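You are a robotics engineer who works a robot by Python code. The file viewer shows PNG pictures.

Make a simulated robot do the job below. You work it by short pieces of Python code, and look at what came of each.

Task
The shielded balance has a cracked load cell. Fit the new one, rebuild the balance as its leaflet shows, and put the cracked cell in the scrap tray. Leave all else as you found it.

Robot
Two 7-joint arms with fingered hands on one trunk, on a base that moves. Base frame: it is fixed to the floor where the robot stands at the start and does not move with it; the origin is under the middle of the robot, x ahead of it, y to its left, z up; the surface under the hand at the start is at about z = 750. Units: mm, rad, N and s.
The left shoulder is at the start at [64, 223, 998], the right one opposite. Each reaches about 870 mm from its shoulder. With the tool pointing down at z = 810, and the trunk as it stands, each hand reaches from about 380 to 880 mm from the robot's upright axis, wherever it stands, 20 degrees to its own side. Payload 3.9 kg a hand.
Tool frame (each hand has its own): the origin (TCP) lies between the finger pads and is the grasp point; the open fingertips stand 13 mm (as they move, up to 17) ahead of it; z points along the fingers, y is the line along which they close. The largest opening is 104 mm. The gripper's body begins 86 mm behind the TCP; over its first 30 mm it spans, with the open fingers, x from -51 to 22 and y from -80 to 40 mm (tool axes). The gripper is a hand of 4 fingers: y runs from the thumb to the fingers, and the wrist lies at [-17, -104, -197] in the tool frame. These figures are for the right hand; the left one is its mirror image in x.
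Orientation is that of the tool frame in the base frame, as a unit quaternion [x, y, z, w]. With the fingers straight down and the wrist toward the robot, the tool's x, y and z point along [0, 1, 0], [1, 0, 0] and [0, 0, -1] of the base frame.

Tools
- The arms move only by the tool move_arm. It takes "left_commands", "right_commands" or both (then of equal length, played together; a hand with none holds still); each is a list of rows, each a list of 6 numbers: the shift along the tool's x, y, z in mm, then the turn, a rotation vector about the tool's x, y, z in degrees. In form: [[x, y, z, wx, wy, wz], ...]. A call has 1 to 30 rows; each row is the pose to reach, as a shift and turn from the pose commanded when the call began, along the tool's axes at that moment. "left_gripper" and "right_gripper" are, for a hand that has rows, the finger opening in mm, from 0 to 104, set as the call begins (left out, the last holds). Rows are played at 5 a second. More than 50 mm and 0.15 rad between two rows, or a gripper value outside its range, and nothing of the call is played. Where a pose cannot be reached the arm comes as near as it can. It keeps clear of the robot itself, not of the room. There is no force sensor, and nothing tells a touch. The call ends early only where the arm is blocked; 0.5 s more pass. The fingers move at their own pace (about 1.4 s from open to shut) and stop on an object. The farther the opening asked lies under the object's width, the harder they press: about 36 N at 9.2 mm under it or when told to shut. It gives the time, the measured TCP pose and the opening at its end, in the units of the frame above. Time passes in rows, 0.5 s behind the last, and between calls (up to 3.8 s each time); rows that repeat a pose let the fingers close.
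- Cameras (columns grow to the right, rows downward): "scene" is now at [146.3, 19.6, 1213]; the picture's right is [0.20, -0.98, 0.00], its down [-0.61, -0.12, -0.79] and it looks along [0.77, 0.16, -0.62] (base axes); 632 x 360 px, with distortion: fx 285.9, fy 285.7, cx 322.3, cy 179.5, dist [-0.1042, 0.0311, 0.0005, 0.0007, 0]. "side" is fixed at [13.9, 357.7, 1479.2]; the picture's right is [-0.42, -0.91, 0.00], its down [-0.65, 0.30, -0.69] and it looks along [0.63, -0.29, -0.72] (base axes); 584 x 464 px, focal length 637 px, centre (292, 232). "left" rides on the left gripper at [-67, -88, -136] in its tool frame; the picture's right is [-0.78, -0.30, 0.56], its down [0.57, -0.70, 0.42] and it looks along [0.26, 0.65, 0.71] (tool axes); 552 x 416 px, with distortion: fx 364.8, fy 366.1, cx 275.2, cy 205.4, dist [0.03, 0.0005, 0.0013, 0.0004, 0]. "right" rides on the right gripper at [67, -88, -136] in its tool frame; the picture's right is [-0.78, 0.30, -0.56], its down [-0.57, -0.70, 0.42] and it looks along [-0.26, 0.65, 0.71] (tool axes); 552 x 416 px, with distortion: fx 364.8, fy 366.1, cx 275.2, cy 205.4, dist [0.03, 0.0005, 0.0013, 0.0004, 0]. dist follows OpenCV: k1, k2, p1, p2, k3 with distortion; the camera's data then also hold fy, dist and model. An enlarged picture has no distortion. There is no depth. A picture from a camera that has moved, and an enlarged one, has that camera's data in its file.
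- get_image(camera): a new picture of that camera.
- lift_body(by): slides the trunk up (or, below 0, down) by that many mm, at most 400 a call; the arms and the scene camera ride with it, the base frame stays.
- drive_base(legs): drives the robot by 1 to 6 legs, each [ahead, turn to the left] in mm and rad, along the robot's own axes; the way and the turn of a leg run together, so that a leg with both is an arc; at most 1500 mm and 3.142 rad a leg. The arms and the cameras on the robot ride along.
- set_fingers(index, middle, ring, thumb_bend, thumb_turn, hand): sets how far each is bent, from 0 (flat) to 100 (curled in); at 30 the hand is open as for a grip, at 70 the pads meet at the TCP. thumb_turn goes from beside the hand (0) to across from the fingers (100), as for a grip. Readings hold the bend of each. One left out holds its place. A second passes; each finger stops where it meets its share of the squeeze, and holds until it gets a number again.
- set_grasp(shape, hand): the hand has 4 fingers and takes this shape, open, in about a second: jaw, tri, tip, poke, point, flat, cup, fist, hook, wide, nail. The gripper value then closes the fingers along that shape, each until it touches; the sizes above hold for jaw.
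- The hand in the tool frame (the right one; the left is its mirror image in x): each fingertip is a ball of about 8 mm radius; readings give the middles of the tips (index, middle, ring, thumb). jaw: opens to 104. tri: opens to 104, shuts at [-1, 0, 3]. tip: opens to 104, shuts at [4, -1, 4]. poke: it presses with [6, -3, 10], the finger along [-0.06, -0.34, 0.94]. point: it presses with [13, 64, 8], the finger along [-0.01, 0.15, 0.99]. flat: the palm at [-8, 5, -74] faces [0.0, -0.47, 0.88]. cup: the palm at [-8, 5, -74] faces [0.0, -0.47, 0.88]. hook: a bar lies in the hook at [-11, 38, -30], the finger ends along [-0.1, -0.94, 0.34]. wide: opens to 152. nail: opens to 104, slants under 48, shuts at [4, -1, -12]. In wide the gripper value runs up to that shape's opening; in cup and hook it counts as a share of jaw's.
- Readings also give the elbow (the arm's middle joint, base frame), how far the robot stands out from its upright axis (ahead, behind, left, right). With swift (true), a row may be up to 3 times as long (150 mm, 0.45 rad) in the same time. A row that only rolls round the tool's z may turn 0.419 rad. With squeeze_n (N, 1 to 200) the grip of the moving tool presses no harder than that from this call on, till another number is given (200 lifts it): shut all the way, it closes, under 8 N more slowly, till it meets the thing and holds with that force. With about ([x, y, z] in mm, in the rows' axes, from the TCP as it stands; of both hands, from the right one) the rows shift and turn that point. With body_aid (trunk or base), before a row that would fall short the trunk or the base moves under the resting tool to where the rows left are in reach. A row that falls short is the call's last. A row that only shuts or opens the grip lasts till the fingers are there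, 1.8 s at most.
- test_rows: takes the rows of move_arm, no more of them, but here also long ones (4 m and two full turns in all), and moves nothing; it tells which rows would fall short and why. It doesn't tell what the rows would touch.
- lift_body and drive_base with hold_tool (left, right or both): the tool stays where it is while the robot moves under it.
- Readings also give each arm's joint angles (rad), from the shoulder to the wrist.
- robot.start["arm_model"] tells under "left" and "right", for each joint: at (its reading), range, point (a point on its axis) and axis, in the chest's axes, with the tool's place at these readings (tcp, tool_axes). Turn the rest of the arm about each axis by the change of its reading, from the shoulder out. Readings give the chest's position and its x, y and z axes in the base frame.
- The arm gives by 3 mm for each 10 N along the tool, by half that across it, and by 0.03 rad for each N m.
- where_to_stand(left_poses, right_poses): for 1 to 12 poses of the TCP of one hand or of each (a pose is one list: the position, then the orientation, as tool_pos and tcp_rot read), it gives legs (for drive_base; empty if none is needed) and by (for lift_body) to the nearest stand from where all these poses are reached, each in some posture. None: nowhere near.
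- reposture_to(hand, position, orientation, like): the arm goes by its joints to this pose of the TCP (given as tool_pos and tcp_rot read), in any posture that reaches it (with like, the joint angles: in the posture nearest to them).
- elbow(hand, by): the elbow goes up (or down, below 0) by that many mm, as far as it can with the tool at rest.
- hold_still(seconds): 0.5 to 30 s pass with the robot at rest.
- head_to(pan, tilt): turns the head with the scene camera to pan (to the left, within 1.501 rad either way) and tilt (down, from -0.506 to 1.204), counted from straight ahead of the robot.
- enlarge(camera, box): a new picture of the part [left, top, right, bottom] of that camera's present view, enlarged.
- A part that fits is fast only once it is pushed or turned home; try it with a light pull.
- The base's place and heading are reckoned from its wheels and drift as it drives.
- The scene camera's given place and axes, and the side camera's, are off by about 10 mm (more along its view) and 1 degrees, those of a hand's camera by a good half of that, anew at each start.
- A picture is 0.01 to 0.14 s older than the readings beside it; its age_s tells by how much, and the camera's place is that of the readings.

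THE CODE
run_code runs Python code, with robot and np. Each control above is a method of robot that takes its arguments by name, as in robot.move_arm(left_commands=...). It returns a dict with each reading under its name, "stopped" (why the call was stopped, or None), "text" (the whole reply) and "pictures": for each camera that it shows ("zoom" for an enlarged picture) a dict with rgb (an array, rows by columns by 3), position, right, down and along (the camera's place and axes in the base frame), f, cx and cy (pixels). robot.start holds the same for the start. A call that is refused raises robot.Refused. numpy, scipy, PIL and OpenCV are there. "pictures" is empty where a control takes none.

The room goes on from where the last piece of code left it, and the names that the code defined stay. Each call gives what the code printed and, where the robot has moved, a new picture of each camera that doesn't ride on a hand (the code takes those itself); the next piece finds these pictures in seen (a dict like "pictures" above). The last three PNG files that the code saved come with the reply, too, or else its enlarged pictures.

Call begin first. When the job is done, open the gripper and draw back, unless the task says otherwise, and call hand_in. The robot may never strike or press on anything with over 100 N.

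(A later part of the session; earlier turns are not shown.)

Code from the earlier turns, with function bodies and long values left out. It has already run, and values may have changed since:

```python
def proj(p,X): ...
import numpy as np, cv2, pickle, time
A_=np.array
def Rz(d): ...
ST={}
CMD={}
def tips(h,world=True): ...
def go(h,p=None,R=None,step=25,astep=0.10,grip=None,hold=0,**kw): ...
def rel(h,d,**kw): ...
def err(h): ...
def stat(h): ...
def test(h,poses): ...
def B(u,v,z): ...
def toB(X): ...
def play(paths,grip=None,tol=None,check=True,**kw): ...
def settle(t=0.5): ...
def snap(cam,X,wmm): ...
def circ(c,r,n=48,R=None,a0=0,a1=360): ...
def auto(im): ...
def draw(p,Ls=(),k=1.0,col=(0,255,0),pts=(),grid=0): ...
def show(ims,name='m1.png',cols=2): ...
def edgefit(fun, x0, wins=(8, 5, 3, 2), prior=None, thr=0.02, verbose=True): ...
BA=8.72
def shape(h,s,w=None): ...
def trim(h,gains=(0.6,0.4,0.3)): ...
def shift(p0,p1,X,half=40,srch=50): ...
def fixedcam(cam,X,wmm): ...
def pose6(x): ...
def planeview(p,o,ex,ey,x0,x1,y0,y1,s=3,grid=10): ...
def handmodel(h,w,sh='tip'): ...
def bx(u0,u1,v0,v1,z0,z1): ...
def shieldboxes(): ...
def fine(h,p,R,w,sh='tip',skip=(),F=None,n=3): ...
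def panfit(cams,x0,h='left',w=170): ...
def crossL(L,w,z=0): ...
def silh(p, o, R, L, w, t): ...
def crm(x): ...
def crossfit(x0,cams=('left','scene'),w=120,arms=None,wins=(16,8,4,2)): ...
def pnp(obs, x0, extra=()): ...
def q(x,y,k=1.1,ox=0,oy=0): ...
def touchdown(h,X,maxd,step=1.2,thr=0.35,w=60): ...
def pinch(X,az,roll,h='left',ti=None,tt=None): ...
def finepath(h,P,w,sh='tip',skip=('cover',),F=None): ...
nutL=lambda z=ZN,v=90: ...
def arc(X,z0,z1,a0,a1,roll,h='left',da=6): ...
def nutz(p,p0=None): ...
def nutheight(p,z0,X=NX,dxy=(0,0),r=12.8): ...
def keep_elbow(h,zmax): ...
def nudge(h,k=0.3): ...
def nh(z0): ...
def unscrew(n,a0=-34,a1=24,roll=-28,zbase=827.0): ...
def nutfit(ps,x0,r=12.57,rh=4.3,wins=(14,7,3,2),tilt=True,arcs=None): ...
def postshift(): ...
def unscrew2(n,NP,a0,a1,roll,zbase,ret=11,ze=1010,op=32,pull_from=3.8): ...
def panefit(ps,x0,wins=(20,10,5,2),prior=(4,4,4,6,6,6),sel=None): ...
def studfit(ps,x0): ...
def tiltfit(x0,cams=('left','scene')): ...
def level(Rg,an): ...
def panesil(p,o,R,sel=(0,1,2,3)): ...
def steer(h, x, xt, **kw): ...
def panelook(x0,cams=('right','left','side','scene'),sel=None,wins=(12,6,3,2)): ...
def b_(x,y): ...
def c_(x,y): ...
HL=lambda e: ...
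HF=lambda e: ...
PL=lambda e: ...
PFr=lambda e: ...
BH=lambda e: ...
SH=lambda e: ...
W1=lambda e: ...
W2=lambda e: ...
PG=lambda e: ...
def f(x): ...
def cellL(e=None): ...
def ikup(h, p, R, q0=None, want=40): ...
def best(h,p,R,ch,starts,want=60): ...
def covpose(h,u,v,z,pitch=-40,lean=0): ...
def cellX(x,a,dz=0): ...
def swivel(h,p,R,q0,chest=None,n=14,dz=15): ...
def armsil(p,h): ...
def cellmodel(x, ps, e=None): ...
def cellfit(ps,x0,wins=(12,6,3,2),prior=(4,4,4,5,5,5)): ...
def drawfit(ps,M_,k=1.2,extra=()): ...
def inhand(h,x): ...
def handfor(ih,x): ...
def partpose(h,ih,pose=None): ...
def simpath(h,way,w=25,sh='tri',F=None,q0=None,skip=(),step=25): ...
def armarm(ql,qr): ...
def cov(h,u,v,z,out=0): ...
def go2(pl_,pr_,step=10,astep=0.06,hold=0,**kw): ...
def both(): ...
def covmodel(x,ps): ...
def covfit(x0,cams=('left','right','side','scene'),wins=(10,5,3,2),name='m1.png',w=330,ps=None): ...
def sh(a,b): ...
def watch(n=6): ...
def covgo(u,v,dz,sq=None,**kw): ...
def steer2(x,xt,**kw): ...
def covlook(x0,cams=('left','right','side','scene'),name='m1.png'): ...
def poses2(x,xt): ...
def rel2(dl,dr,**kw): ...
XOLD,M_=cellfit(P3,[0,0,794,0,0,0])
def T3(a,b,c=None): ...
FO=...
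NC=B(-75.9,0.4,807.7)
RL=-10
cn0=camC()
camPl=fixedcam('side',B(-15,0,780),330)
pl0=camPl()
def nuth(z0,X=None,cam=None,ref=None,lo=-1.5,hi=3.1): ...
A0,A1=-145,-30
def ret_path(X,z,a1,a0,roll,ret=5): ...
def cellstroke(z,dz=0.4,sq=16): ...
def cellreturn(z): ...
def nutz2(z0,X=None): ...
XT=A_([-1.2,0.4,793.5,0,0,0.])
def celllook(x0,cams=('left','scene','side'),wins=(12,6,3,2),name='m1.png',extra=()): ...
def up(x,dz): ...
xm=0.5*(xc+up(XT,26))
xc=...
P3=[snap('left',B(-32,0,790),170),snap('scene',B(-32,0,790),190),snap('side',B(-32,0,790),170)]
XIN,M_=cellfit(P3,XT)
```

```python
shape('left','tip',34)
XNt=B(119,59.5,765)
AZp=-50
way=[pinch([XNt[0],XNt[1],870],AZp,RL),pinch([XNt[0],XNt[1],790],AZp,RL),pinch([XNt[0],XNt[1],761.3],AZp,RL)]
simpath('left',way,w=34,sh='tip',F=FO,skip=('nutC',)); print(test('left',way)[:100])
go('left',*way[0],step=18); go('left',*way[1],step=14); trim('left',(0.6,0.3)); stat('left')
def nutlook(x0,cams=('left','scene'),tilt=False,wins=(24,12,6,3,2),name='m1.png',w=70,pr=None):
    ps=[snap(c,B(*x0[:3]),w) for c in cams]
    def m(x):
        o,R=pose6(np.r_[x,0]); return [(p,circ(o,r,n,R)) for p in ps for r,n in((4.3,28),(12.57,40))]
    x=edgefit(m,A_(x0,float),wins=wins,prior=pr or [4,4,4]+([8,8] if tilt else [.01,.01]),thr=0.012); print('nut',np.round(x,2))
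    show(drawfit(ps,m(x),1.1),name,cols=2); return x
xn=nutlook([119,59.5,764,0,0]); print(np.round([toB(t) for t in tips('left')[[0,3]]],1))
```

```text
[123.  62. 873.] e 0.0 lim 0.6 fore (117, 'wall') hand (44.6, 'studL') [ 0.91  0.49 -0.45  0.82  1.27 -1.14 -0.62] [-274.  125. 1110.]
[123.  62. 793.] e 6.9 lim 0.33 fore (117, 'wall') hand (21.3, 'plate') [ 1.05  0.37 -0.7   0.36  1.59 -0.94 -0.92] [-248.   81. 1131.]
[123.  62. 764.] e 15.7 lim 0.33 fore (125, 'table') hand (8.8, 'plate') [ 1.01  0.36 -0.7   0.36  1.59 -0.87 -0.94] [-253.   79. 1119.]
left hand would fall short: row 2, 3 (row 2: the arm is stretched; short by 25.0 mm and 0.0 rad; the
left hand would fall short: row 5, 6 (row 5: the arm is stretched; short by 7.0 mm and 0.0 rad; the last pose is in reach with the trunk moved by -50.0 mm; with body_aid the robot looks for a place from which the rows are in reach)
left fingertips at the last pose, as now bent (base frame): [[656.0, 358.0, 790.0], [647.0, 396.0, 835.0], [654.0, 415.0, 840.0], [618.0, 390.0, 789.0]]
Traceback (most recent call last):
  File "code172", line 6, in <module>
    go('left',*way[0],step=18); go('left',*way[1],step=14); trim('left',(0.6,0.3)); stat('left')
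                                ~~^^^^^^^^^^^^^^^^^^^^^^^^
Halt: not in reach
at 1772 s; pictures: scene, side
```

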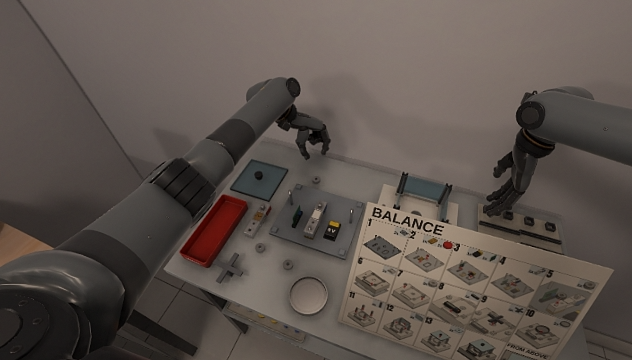

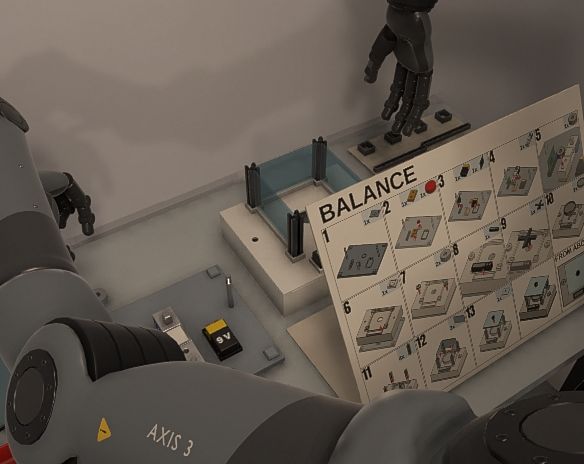

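```python
AZp=-28; RLp=-4
way=[pinch([XNt[0],XNt[1],850],AZp,RLp),pinch([XNt[0],XNt[1],790],AZp,RLp),pinch([XNt[0],XNt[1],761.3],AZp,RLp)]
simpath('left',way,w=34,sh='tip',F=FO,skip=('nutC',)); print(test('left',way)[:100])
go('left',*way[0],step=18); go('left',*way[1],step=14); trim('left',(0.6,0.3)); stat('left')
def nutlook(x0,cams=('left','scene'),tilt=False,wins=(24,12,6,3,2),name='m1.png',w=70,pr=None):
    ps=[snap(c,B(*x0[:3]),w) for c in cams]
    def m(x):
        o,R=pose6(np.r_[x,0]); return [(p,circ(o,r,n,R)) for p in ps for r,n in((4.3,28),(12.57,40))]
    x=edgefit(m,A_(x0,float),wins=wins,prior=pr or [4,4,4]+([8,8] if tilt else [.01,.01]),thr=0.012); print('nut',np.round(x,2))
    show(drawfit(ps,m(x),1.1),name,cols=2); return x
xn=nutlook([119,59.5,764,0,0]); print(np.round([toB(t) for t in tips('left')[[0,3]]],1))
```

```text
[121.  63. 853.] e 0.0 lim 0.9 fore (127, 'wall') hand (74.0, 'wall') [ 0.66  0.5  -0.47  1.19  0.79 -0.96 -0.01] [-325.  138. 1055.]
[121.  63. 793.] e 0.0 lim 0.83 fore (151, 'table') hand (17.4, 'plate') [ 0.67  0.43 -0.5   1.01  0.82 -0.82 -0.09] [-320.  120. 1049.]
[121.  63. 764.] e 0.0 lim 0.79 fore (122, 'table') hand (2.0, 'plate') [ 0.7   0.39 -0.52  0.88  0.85 -0.75 -0.16] [-313.  108. 1050.]
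every row is in reach
left fingertips at the last pose, as now bent (base frame): [[661.0, 366.0, 76
left pos [639.1, 379.2, 793.7] err [-0.5   0.47  0.7 ] [ 0.06 -0.12 -0.12] w 33.4 bend [58.0, 93.0, 95.0, 56.0, 100.0] elb [195.1, 371.1, 1052.7] q [0.675, 0.442, -0.525, 1.009, 0.836, -0.808, -0.089]
fit n 130 of 140 med px 0.37
nut [116.97  59.49 766.56  -0.     0.  ]
[[140.2  48.4 790.6]
 [ 95.7  71.2 790.2]]
at 1777 s; pictures: scene, side, m1.png
```

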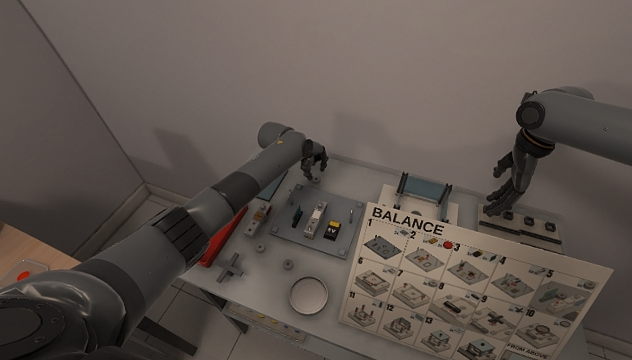

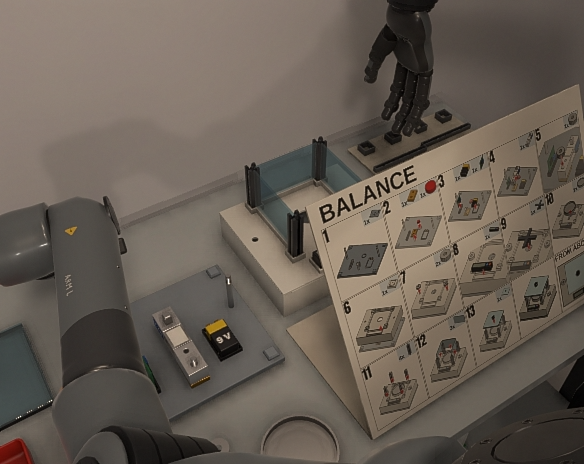

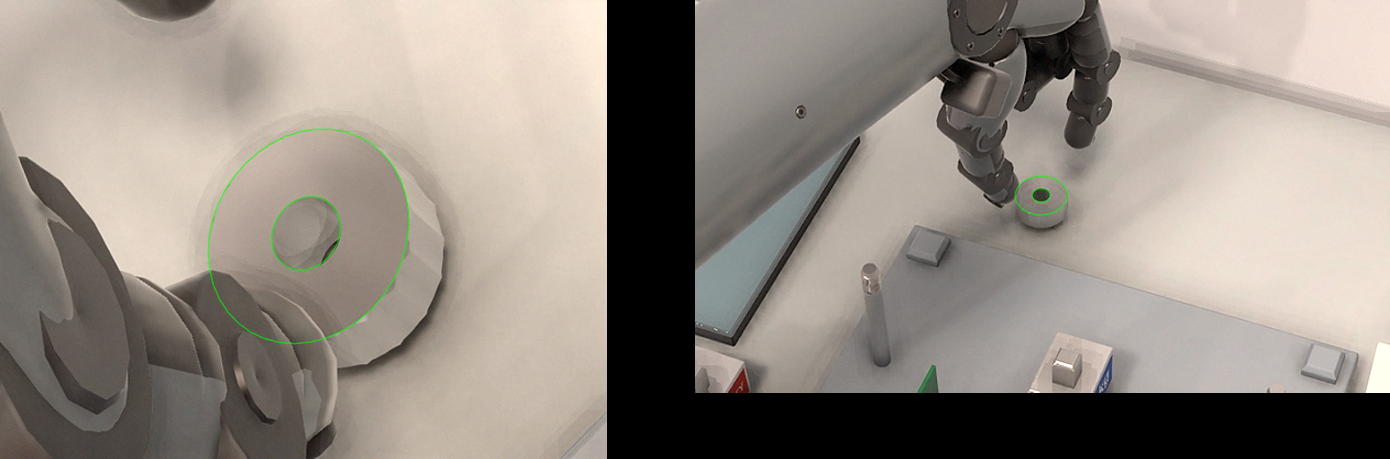

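```python
XNt=B(117.6,59.3,766); AZp=-40; RLp=2
pg=pinch([XNt[0],XNt[1],761.8],AZp,RLp); print(fine('left',*pg,32,'tip',F=FO,skip=('nutC',)),test('left',[pg])[:60])
go('left',*pinch([XNt[0],XNt[1],778],AZp,RLp),step=6); trim('left',(0.5,)); go('left',*pg,step=4); settle(); print(np.round([toB(t) for t in tips('left')[[0,3]]],1))
go('left',grip=0,squeeze_n=14); settle(); print(ST['left_width'],np.round([toB(t) for t in tips('left')[[0,3]]],1))
IHn=inhand('left',[117.3,59.5,766,0,0,0]); FO.pop('nutC')
rel('left',[0,0,12],step=4); rel('left',[0,0,20],step=8); settle(); print(ST['left_width'])
xn=nutlook(partpose('left',IHn)[:5],tilt=True)
```

```text
[(3.6, 'plate'), (50.3, 'studL'), (66.6, 'pcb')] every row is in reach
left fingertips at the last pose, as n
[[135.5  43.7 760.5]
 [ 96.6  75.1 760.2]]
21.0 [[130.8  48.3 760.7]
 [101.7  73.1 760. ]]
20.9
fit n 130 of 140 med px 0.9
nut [114.61  60.18 798.32  -1.51   1.85]
at 1786 s; pictures: scene, side, m1.png
```

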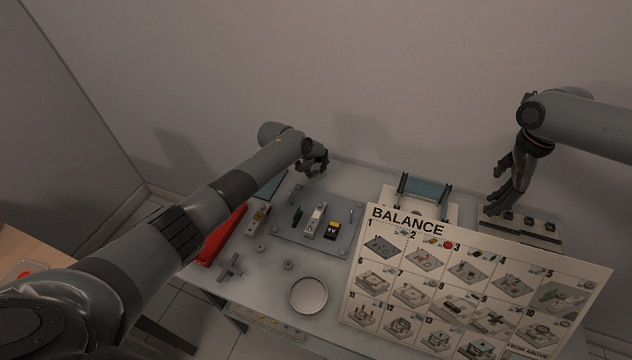

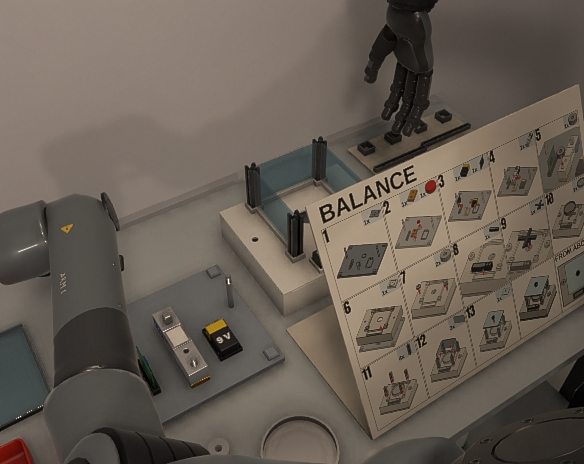

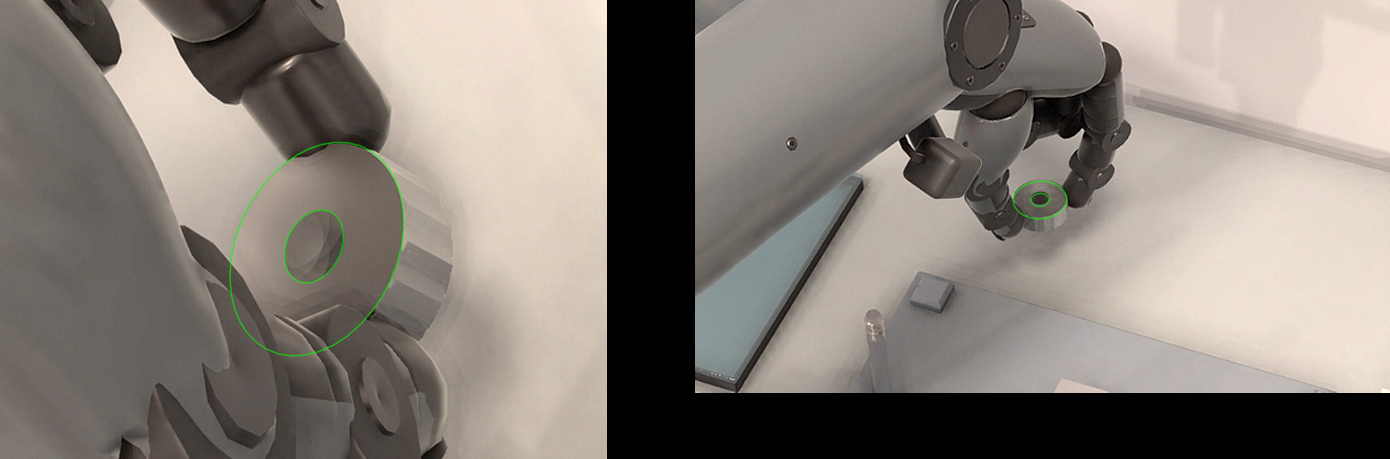

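```python
IHn=inhand('left',np.r_[xn,0])
def nutT(z,yaw=0,X=(-75.9,0.4)): return A_([X[0],X[1],z,0,0,yaw],float)
rel('left',[0,0,65],step=15)
go('left',*handfor(IHn,nutT(862,5)),step=18); go('left',*handfor(IHn,nutT(826,5)),step=8); settle(); stat('left')
xn=nutlook(nutT(826)[:5],tilt=True,name='m0.png')
steer('left',np.r_[xn,0],nutT(823)); settle(); xn=nutlook(nutT(823)[:5],tilt=True); stat('left')
```

```text
left pos [459.8, 290.6, 823.2] err [ 0.41  0.46 -1.97] [ 0.1   0.23 -0.24] w 19.7 bend [63.0, 100.0, 100.0, 61.0, 100.0] elb [11.2, 400.5, 1001.9] q [0.056, 0.653, -0.557, 2.002, 0.367, -0.977, 0.223]
fit n 124 of 140 med px 0.34
nut [-72.14   2.47 824.05  -0.13   0.56]
fit n 126 of 140 med px 0.6
nut [-75.7    0.66 822.53   0.87  -0.3 ]
left pos [455.5, 288.0, 823.4] err [-0.47  0.49 -0.74] [ 0.14  0.25 -0.08] w 19.7 bend [63.0, 100.0, 100.0, 61.0, 100.0] elb [7.3, 396.2, 999.5] q [0.04, 0.649, -0.562, 2.011, 0.342, -0.97, 0.229]
at 1793 s; pictures: scene, side, m0.png, m1.png
```

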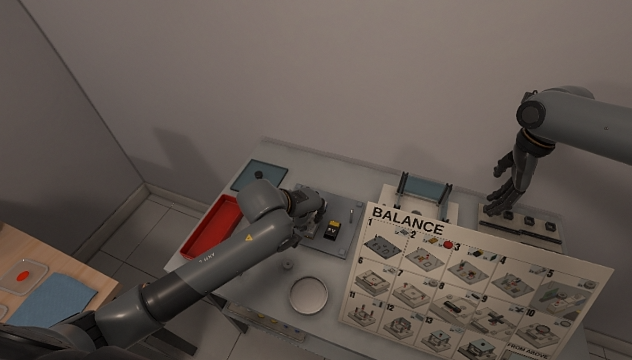

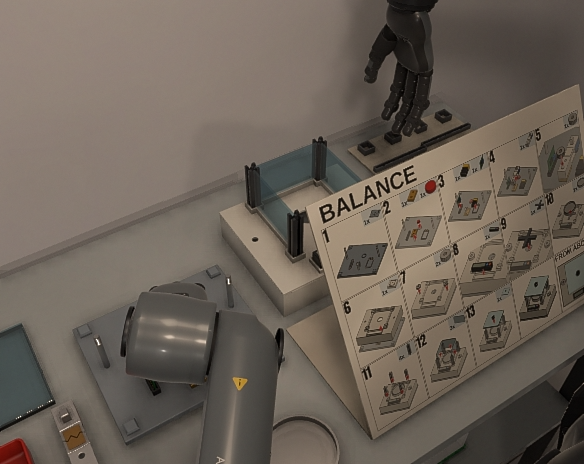

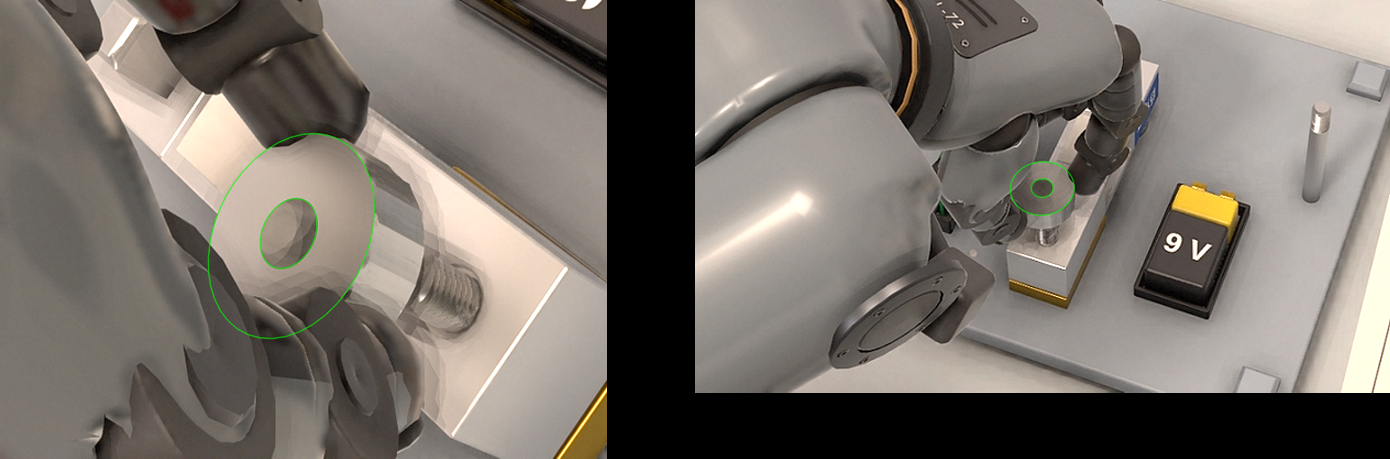

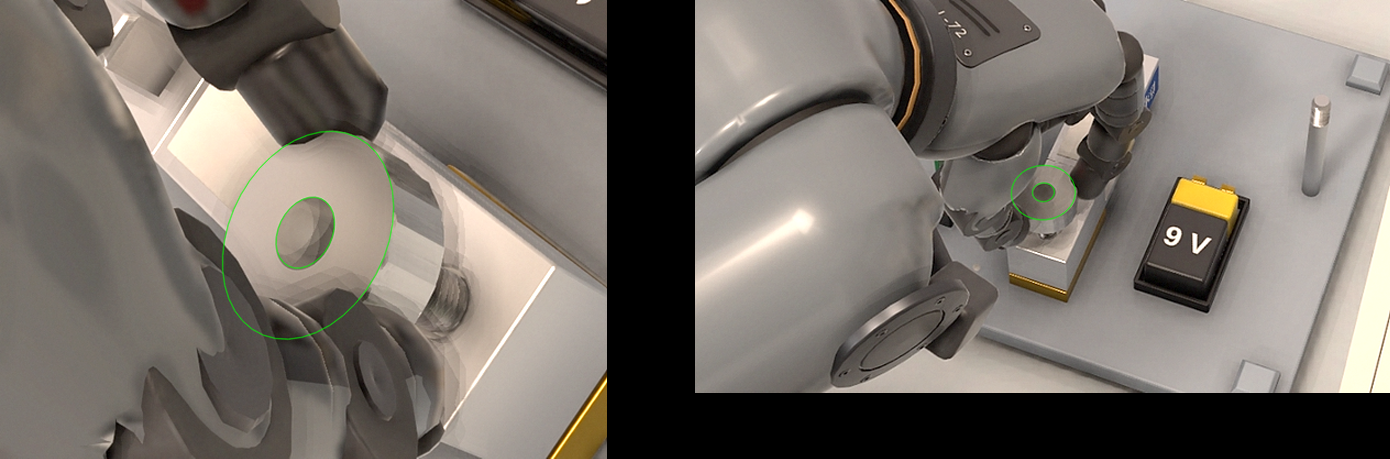

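```python
rel('left',[0,0,-6],step=1.2); settle(); xn=nutlook(nutT(816.5)[:5],tilt=True,name='m0.png',wins=(16,8,4,2)); print(err('left'))
if np.hypot(xn[3],xn[4])<6 and xn[2]<818:
    rel('left',[0,0,-(xn[2]-811.8)],step=1.2); settle(); xn=nutlook(nutT(812.7)[:5],tilt=True,wins=(16,8,4,2)); print(err('left'))
print(np.round([toB(t) for t in tips('left')[[0,3]]],1))
```

```text
fit n 124 of 140 med px 0.35
nut [-74.92   0.48 814.46   0.72  -1.04]
(array([-0.57, -1.21, -2.14]), array([ 0.14,  0.25, -0.08]))
fit n 125 of 140 med px 0.49
nut [-74.99   0.29 811.77   0.9   -1.45]
(array([-1.27, -0.11, -1.78]), array([ 0.14,  0.25, -0.08]))
[[-64.1 -13.1 810. ]
 [-93.6   9.1 810. ]]
at 1796 s; pictures: scene, side, m0.png, m1.png
```

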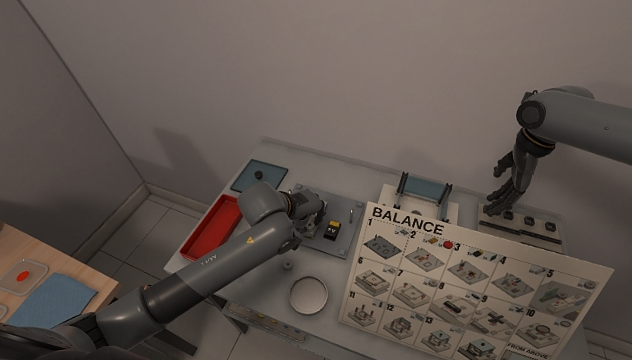

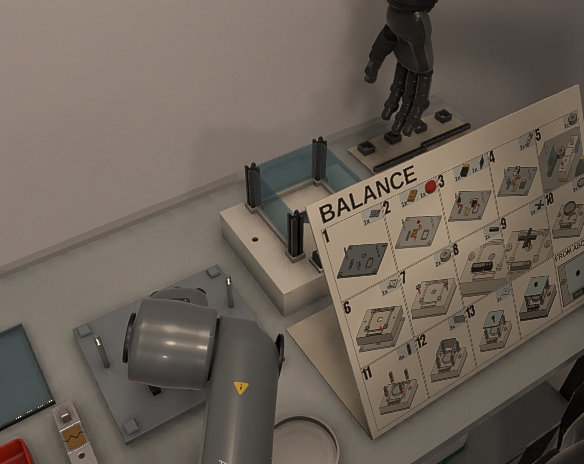

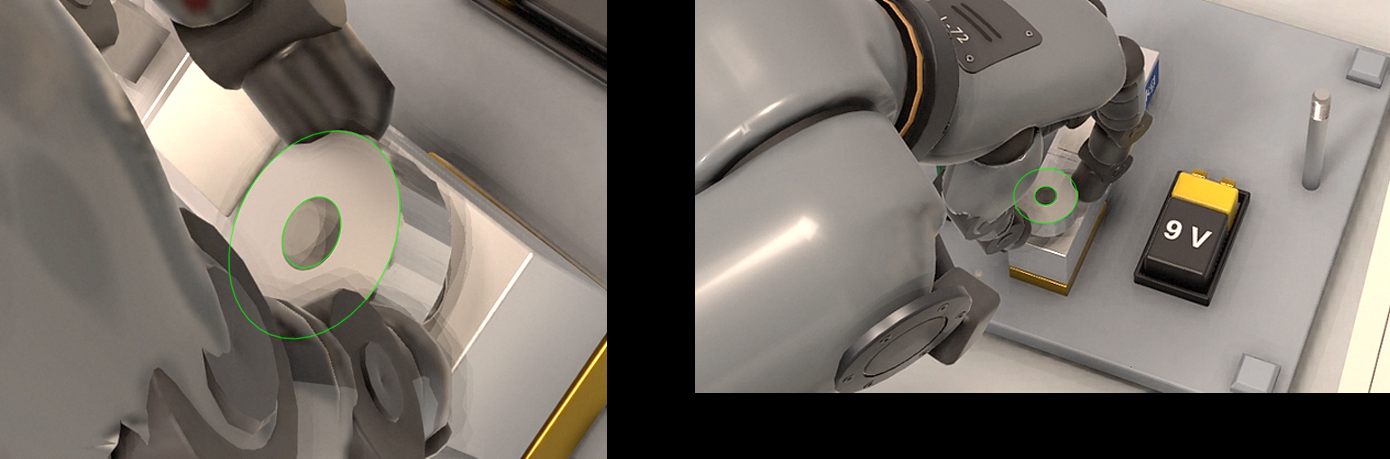

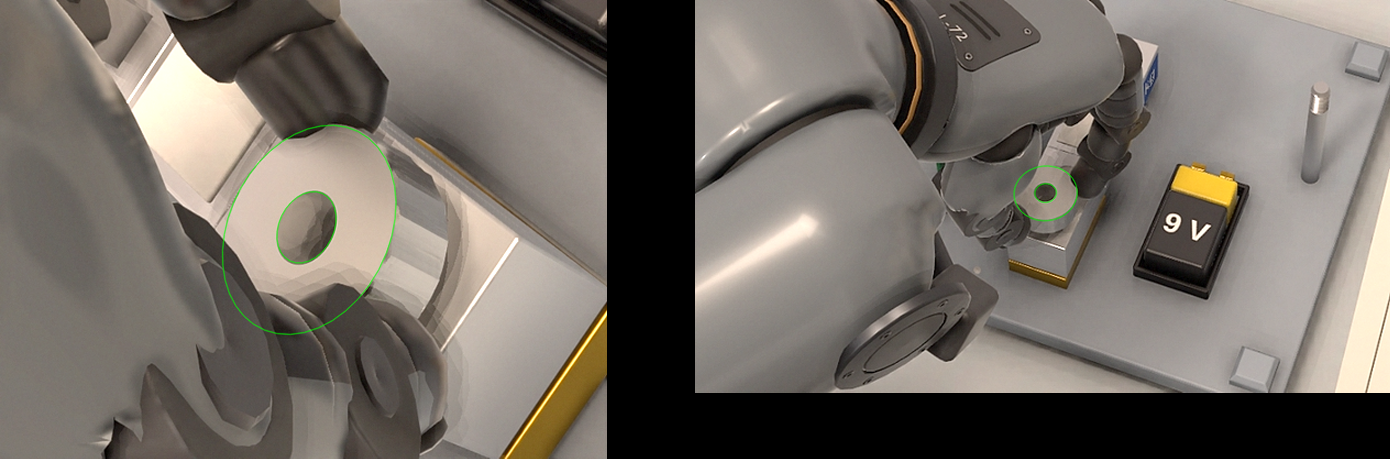

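```python
rel('left',[0,0,-1.5],step=1)
def turn_about(h,X,deg,dz=0,da=6):
    p,R=CMD[h]; n=int(np.ceil(abs(deg)/da)); X=A_([X[0],X[1],0])
    return [(X+Rz(deg*k/n)@(p-X)+[0,0,dz*k/n],Rz(deg*k/n)@R) for k in range(1,n+1)]
P=turn_about('left',NC,-105,-0.4,5); print(finepath('left',P,22,'tip',skip=(),F=FO))
play({'left':P}); stat('left')
go('left',grip=34); go('left',*pinch([NC[0],NC[1],807],A0,RL)); settle()
h_,sc,p=nuth(4.5,lo=-2,hi=3); print(h_,sc); HT=[h_]
show([draw(p,[circ(NC+[0,0,h_],4.3),circ(NC+[0,0,h_],12.57)],1.2),draw(snap('left',NC,90),[circ(NC+[0,0,h_],12.57)],1.2)])
```

```text
(6.7, 'cell')
left pos [454.9, 286.3, 814.2] err [0.04 1.39 0.62] [-0.09  0.09 -0.32] w 17.8 bend [64.0, 100.0, 100.0, 62.0, 100.0] elb [173.2, 428.0, 1088.8] q [0.71, 0.71, -0.792, 1.361, 1.705, -1.578, -1.806]
4.65 0.35
at 1804 s; pictures: scene, side, m1.png
```

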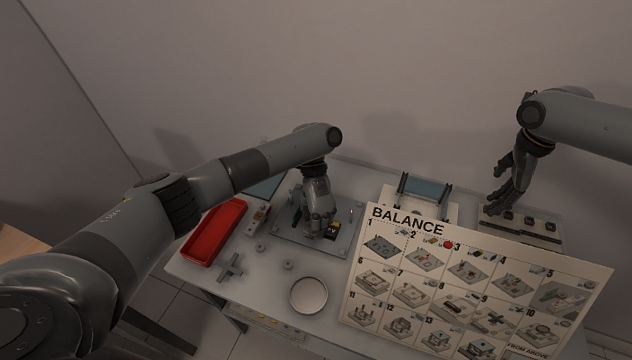

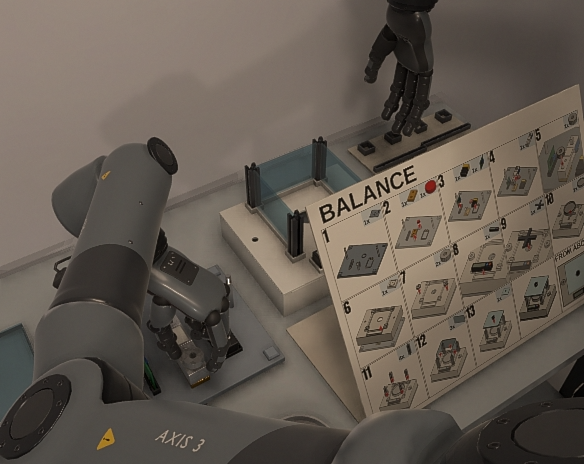

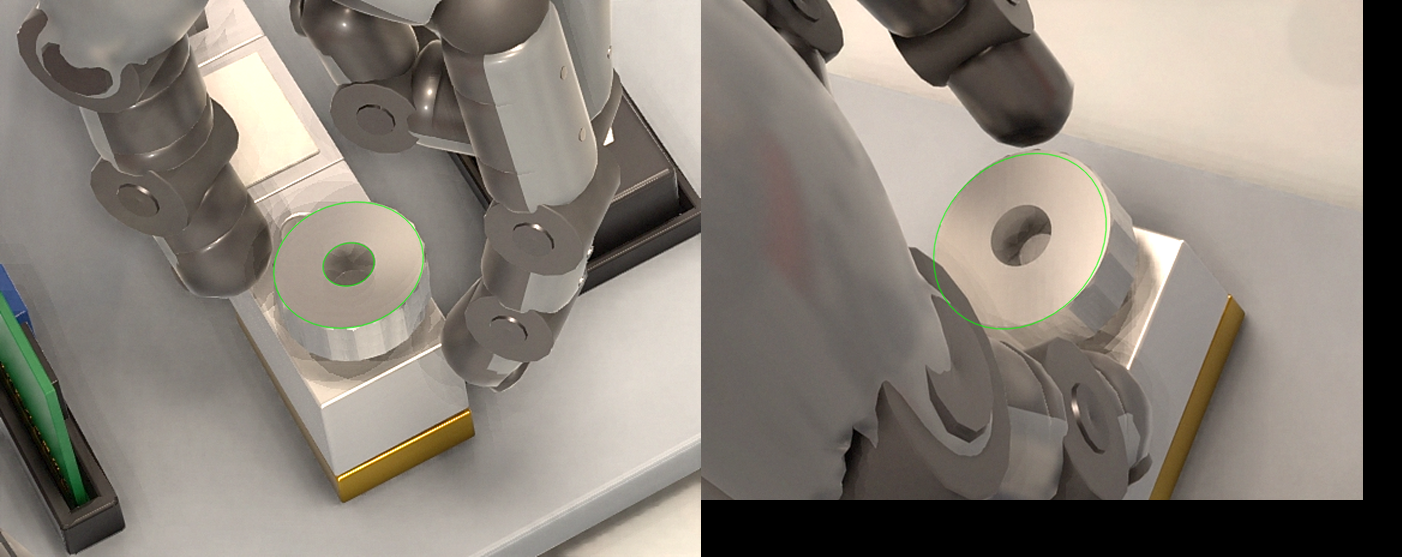

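```python
def tightstroke(X,z,a_from,a_to,roll,sq=16,op=34,ret=5,dz=-0.4,ze=1075,da=6.5):
    # hand stands open at a_to; swing back to a_from, grip, turn to a_to, open
    nudge('left',0.15); play({'left':ret_path(X,z,a_to,a_from,roll,ret)},check=False); nudge('left',0.3)
    go('left',*pinch([X[0],X[1],z],a_from,roll)); go('left',grip=0,squeeze_n=sq); w0=ST['left_width']
    play({'left':arc(X,z,z+dz,a_from,a_to,roll,da=da)},check=False); w1=ST['left_width']; e=err('left')
    go('left',grip=op); keep_elbow('left',ze)
    return w0,w1,e[0].tolist(),float(e[1][2]),ST['left_elbow'][2]
keep_elbow('left',1070)
while HT[-1]>0.7 and len(HT)<14:
    z=804.0+0.3*HT[-1]; r=tightstroke(NC,z,A1,A0,RL)
    h_,sc,p=nuth(HT[-1]-0.4,lo=-1,hi=1.2); HT.append(h_); print(len(HT),h_,sc,r,ST['left_joint angles'][:3])
    if r[0]<15 or r[1]<14 or sc<0.15 or (len(HT)>2 and HT[-3]-HT[-1]<0.2): break
show([draw(p,[circ(NC+[0,0,HT[-1]],4.3)],1.2),draw(snap('left',NC,110),[],1.2)])
```

```text
2 4.3 0.33 (21.0, 20.9, [-0.82, -0.02, -1.32], 0.29, 1069.8) [0.782, 0.475, -0.744]
3 3.9 0.33 (20.5, 20.5, [-1.12, -1.02, -0.32], -0.07, 1074.1) [0.794, 0.482, -0.77]
4 3.5 0.36 (20.7, 20.4, [0.08, -1.82, -0.5], 0.09, 1076.0) [0.806, 0.492, -0.794]
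5 3.1 0.38 (18.9, 19.4, [-0.12, 0.58, 0.02], -0.07, 1081.5) [0.812, 0.503, -0.815]
6 2.7 0.39 (19.6, 18.5, [-0.82, 0.28, 0.94], 0.07, 1082.9) [0.817, 0.517, -0.831]
7 2.3 0.38 (19.7, 18.9, [-1.02, 0.88, 0.06], 0.41, 1086.2) [0.829, 0.522, -0.852]
8 2.0 0.4 (18.6, 16.5, [-1.52, -0.02, -0.32], 0.29, 1075.0) [0.787, 0.471, -0.749]
9 1.55 0.39 (17.9, 16.8, [-0.72, 0.18, -1.13], 0.17, 1076.2) [0.787, 0.475, -0.754]
10 1.15 0.4 (21.2, 20.5, [0.08, 1.48, 0.21], 0.51, 1073.2) [0.794, 0.49, -0.775]
11 0.75 0.41 (21.1, 21.1, [0.08, 0.48, 0.13], 0.43, 1072.7) [0.801, 0.499, -0.794]
12 0.3 0.41 (22.2, 19.1, [-0.42, 1.08, -0.05], 0.4, 1078.1) [0.813, 0.508, -0.817]
at 1929 s; pictures: scene, side, m1.png
```

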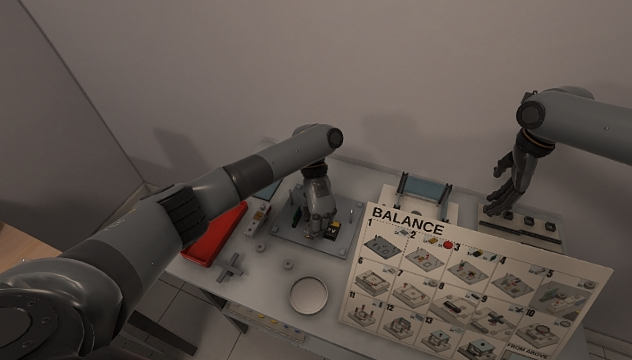

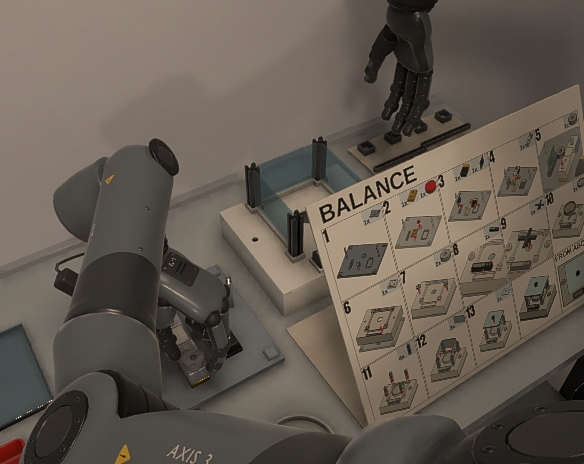

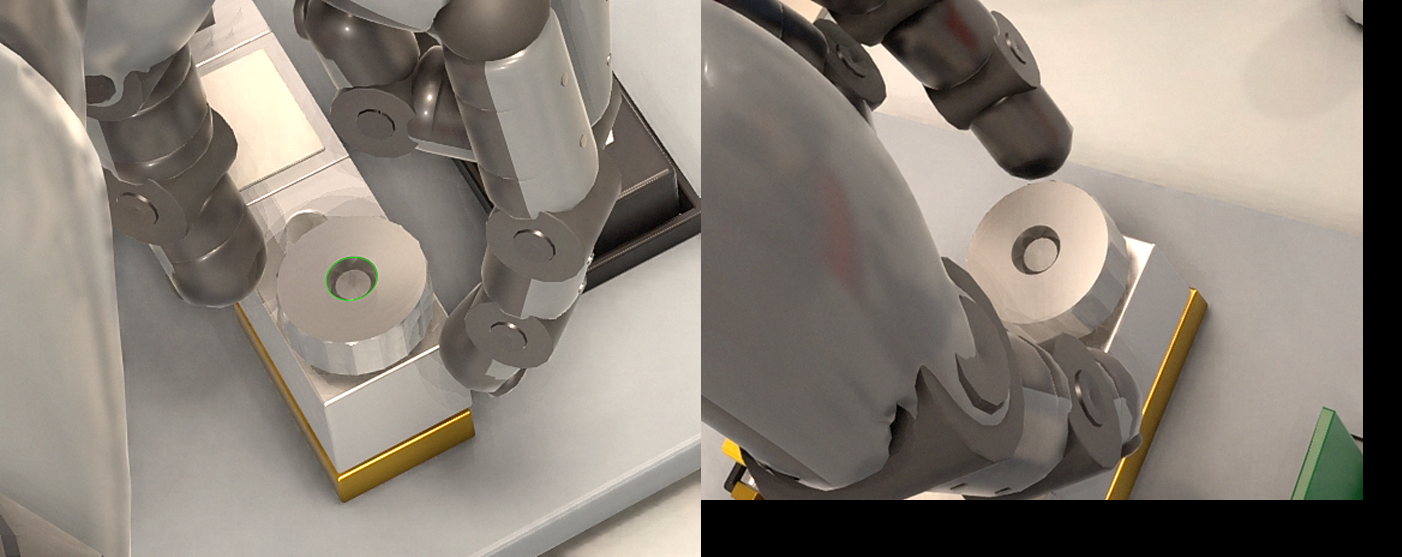

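```python
z=804.0
nudge('left',0.15); play({'left':ret_path(NC,z,A0,A1,RL)},check=False); nudge('left',0.3); go('left',*pinch([NC[0],NC[1],z],A1,RL)); go('left',grip=0,squeeze_n=20); settle()
camS=fixedcam('scene',B(-30,-20,785),200); s0=camS(); ims=[]
for a in range(A1,A0,-23):
    play({'left':arc(NC,z,z,a,a-23,RL,da=4)},check=False); settle(); s1=camS()
    print(a-23,ST['left_width'],err('left'),'plate',np.round(shift(s0,s1,B(-98,-98,770),half=14,srch=10)[0],2),np.round(shift(s0,s1,B(68,-98,770),half=14,srch=10)[0],2),'cellend',np.round(shift(s0,s1,B(-87,-8,783),half=12,srch=10)[0],2))
    ims.append(draw(snap('left',NC,60),[],0.8))
go('left',grip=34); settle(); h_,sc,p=nuth(0,lo=-1,hi=1.2); HT.append(h_); print(h_,sc)
show(ims+[draw(p,[circ(NC+[0,0,h_],4.3)],0.8)],cols=3)
```

```text
Traceback (most recent call last):
  File "code179", line 6, in <module>
    print(a-23,ST['left_width'],err('left'),'plate',np.round(shift(s0,s1,B(-98,-98,770),half=14,srch=10)[0],2),np.round(shift(s0,s1,B(68,-98,770),half=14,srch=10)[0],2),'cellend',np.round(shift(s0,s1,B(-87,-8,783),half=12,srch=10)[0],2))
                                                             ~~~~~^^^^^^^^^^^^^^^^^^^^^^^^^^^^^^^^^^^^^^
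cv2.error: OpenCV(4.12.0) /io/opencv/modules/imgproc/src/templmatch.cpp:587: error: (-215:Assertion failed) corr.rows <= img.rows + templ.rows - 1 && corr.cols <= img.cols + templ.cols - 1 in function 'crossCorr'
at 1937 s; pictures: scene, side, 2646_zoom.png, 2649_zoom.png
```

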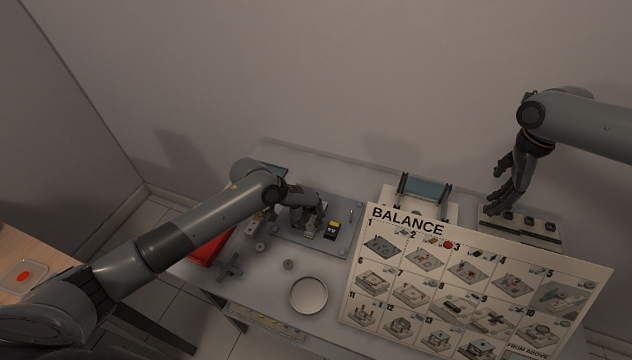

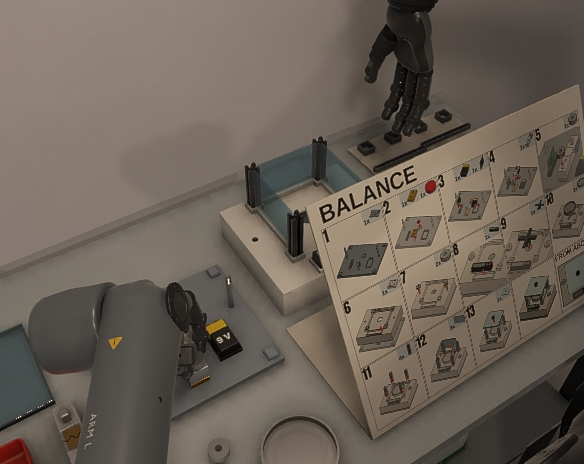

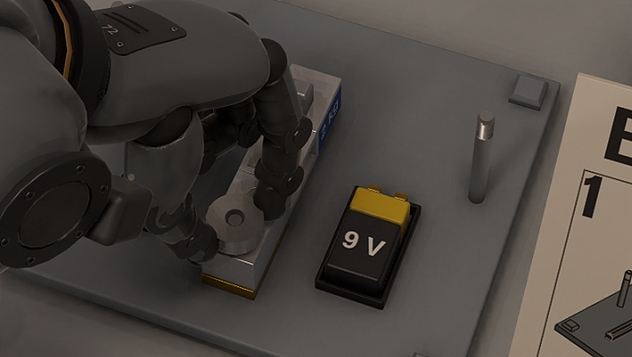

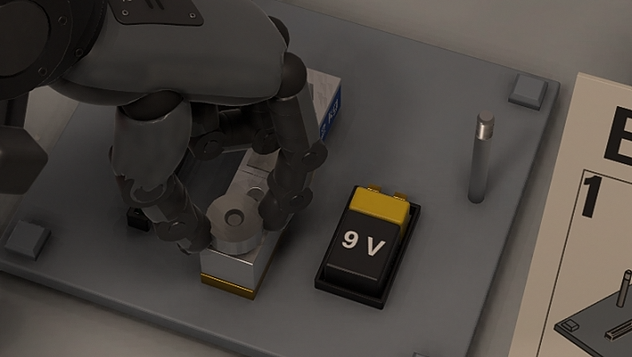

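```python
ims=[draw(snap('left',NC,60),[],0.8)]
for a in range(A1-23,A0,-23):
    play({'left':arc(NC,z,z,a,a-23,RL,da=4)},check=False); settle(); s1=camS()
    m1=shift(s0,s1,B(68,-98,770),half=14,srch=10)[0]; m2=shift(s0,s1,B(-45,-53,781),half=14,srch=10)[0]
    print(a-23,ST['left_width'],err('left'),'plate',np.round(m1,2),np.round(m2,2),'cellend',np.round(shift(s0,s1,B(-87,-8,778),half=12,srch=10)[0],2))
    ims.append(draw(snap('left',NC,60),[],0.8))
    if np.linalg.norm(m1)>1.5: break
go('left',grip=34); settle(); h_,sc,p=nuth(0,lo=-1,hi=1.2); HT.append(h_); print(h_,sc)
show(ims+[draw(p,[circ(NC+[0,0,h_],4.3)],0.8)],cols=3)
```

```text
-76 18.8 (array([-0.15,  0.6 ,  0.67]), array([ 0.17, -0.2 , -0.03])) plate [ 0.43 -0.07] [ 0.34 -0.04] cellend [0.4  0.01]
-99 18.9 (array([0.1 , 1.03, 0.17]), array([ 0.18, -0.03,  0.14])) plate [ 0.32 -0.11] [ 0.22 -0.07] cellend [-0.61 -0.38]
-122 18.9 (array([-0.1 ,  1.15, -0.83]), array([-0.05, -0.01, -0.12])) plate [ 0.08 -0.13] [-0.02 -0.07] cellend [-0.01 -0.  ]
-145 18.5 (array([-0.42,  1.98,  0.47]), array([0.33, 0.1 , 0.28])) plate [ 0.69 -0.1 ] [ 0.58 -0.14] cellend [ 1.06 -0.03]
0.0 0.41
at 1948 s; pictures: scene, side, m1.png
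```

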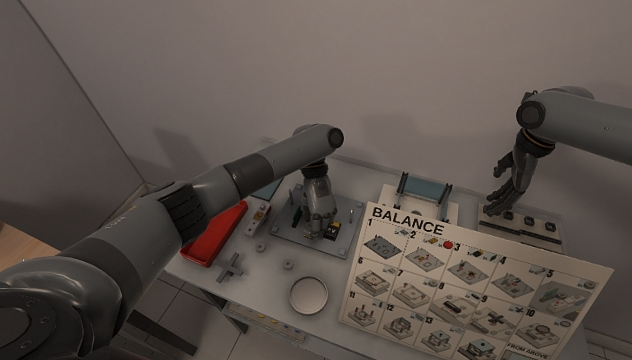

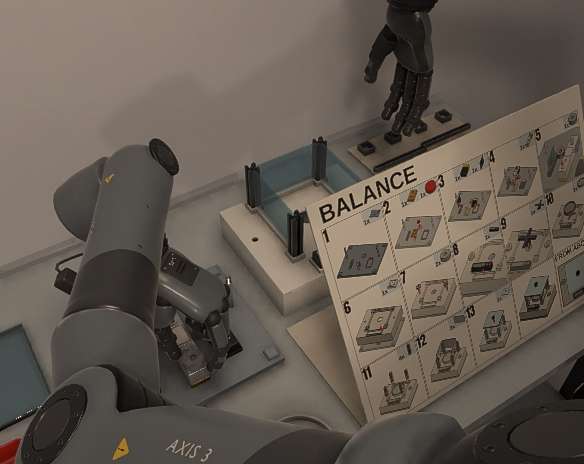

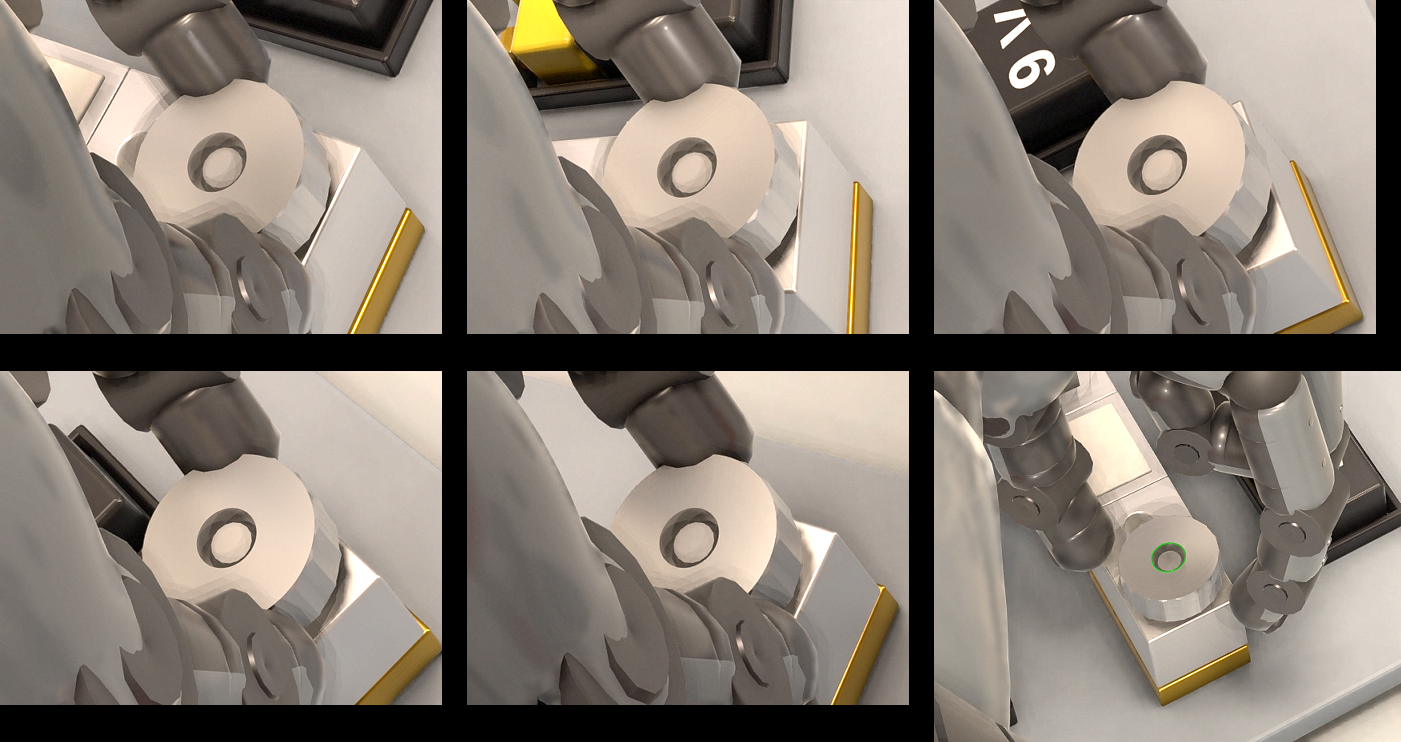

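```python
def partstroke(X,z,a_to,span,roll,sq=20,op=34,ret=5):
    nudge('left',0.15); play({'left':ret_path(X,z,a_to,a_to+span,roll,ret)},check=False); nudge('left',0.3)
    go('left',*pinch([X[0],X[1],z],a_to+span,roll)); go('left',grip=0,squeeze_n=sq); w0=ST['left_width']; e0=err('left')[1][2]
    play({'left':arc(X,z,z,a_to+span,a_to,roll,da=4)},check=False); w1=ST['left_width']; e=err('left')
    go('left',grip=op); settle(); print('w',w0,w1,'twist',e0,e[1][2],err('left')[1][2],e[0])
def crop(p,X,half=70,k=3.0):
    x,y=np.round(proj(p,X)).astype(int); return cv2.resize(auto(p['rgb'])[max(0,y-half):y+half,max(0,x-half):x+half],None,fx=k,fy=k,interpolation=cv2.INTER_CUBIC)
seq=[cn0,p]
for span in(57,35):
    partstroke(NC,804.0,A0,span,RL); h_,sc,p=nuth(0,lo=-1,hi=1.2); HT.append(h_); print(h_,sc); seq.append(p)
pl1=camPl(); print([np.round(shift(pl0,pl1,X,half=20,srch=10)[0],2) for X in(B(-98,-98,770),)])
show([crop(q_,NC+[0,0,-6],100,2.2) for q_ in seq],cols=4)
```

```text
w 19.5 19.5 twist 0.09 0.28 -0.07 [ 1.08 -0.32 -1.23]
-0.05 0.41
w 18.5 17.7 twist -0.04 0.41 0.08 [-0.62  0.88 -0.43]
-0.1 0.43
[array([-0.06,  0.03])]
at 1966 s; pictures: scene, side, m1.png
```

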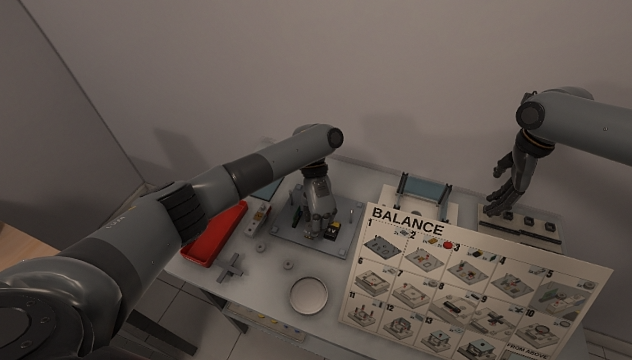

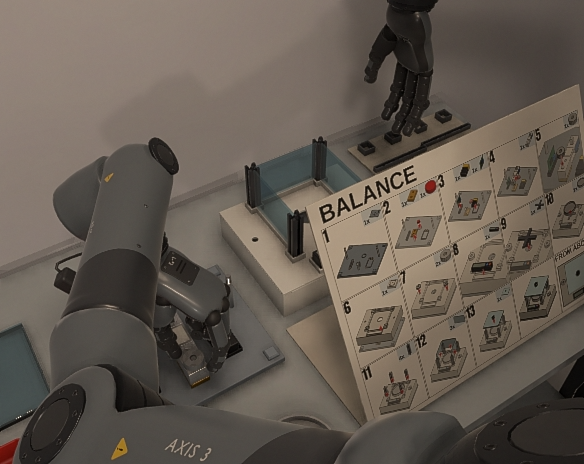

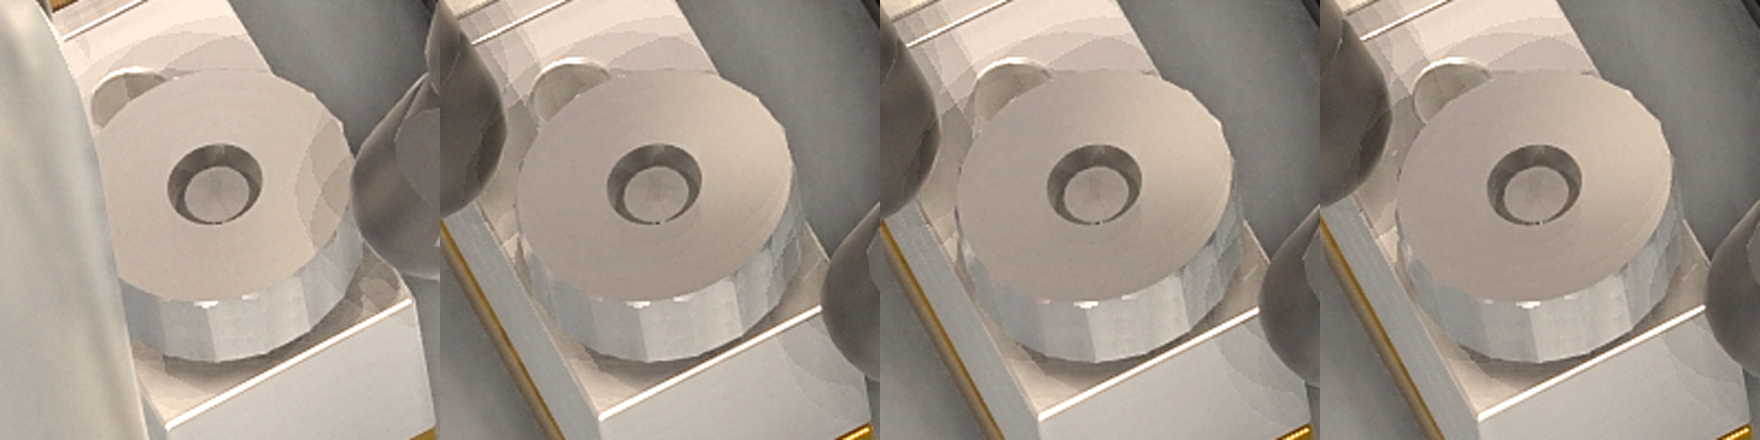

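```python
seq=[p]
for span,sq in((35,28),(30,28)):
    partstroke(NC,803.7,A0,span,RL,sq=sq); h_,sc,p=nuth(0,lo=-1,hi=1.2); HT.append(h_); print(h_,sc); seq.append(p)
pl1=camPl(); print([np.round(shift(pl0,pl1,X,half=20,srch=10)[0],2) for X in(B(-98,-98,770),)])
show([crop(q_,NC+[0,0,-6],100,2.6) for q_ in seq],cols=3)
```

```text
w 17.0 16.5 twist -0.03 0.46 0.11 [-0.22 -0.12  0.47]
-0.1 0.43
w 17.1 16.3 twist 0.14 0.45 0.08 [ 0.08  1.68 -0.23]
-0.1 0.45
[array([-0.06,  0.03])]
at 1981 s; pictures: scene, side, m1.png
```

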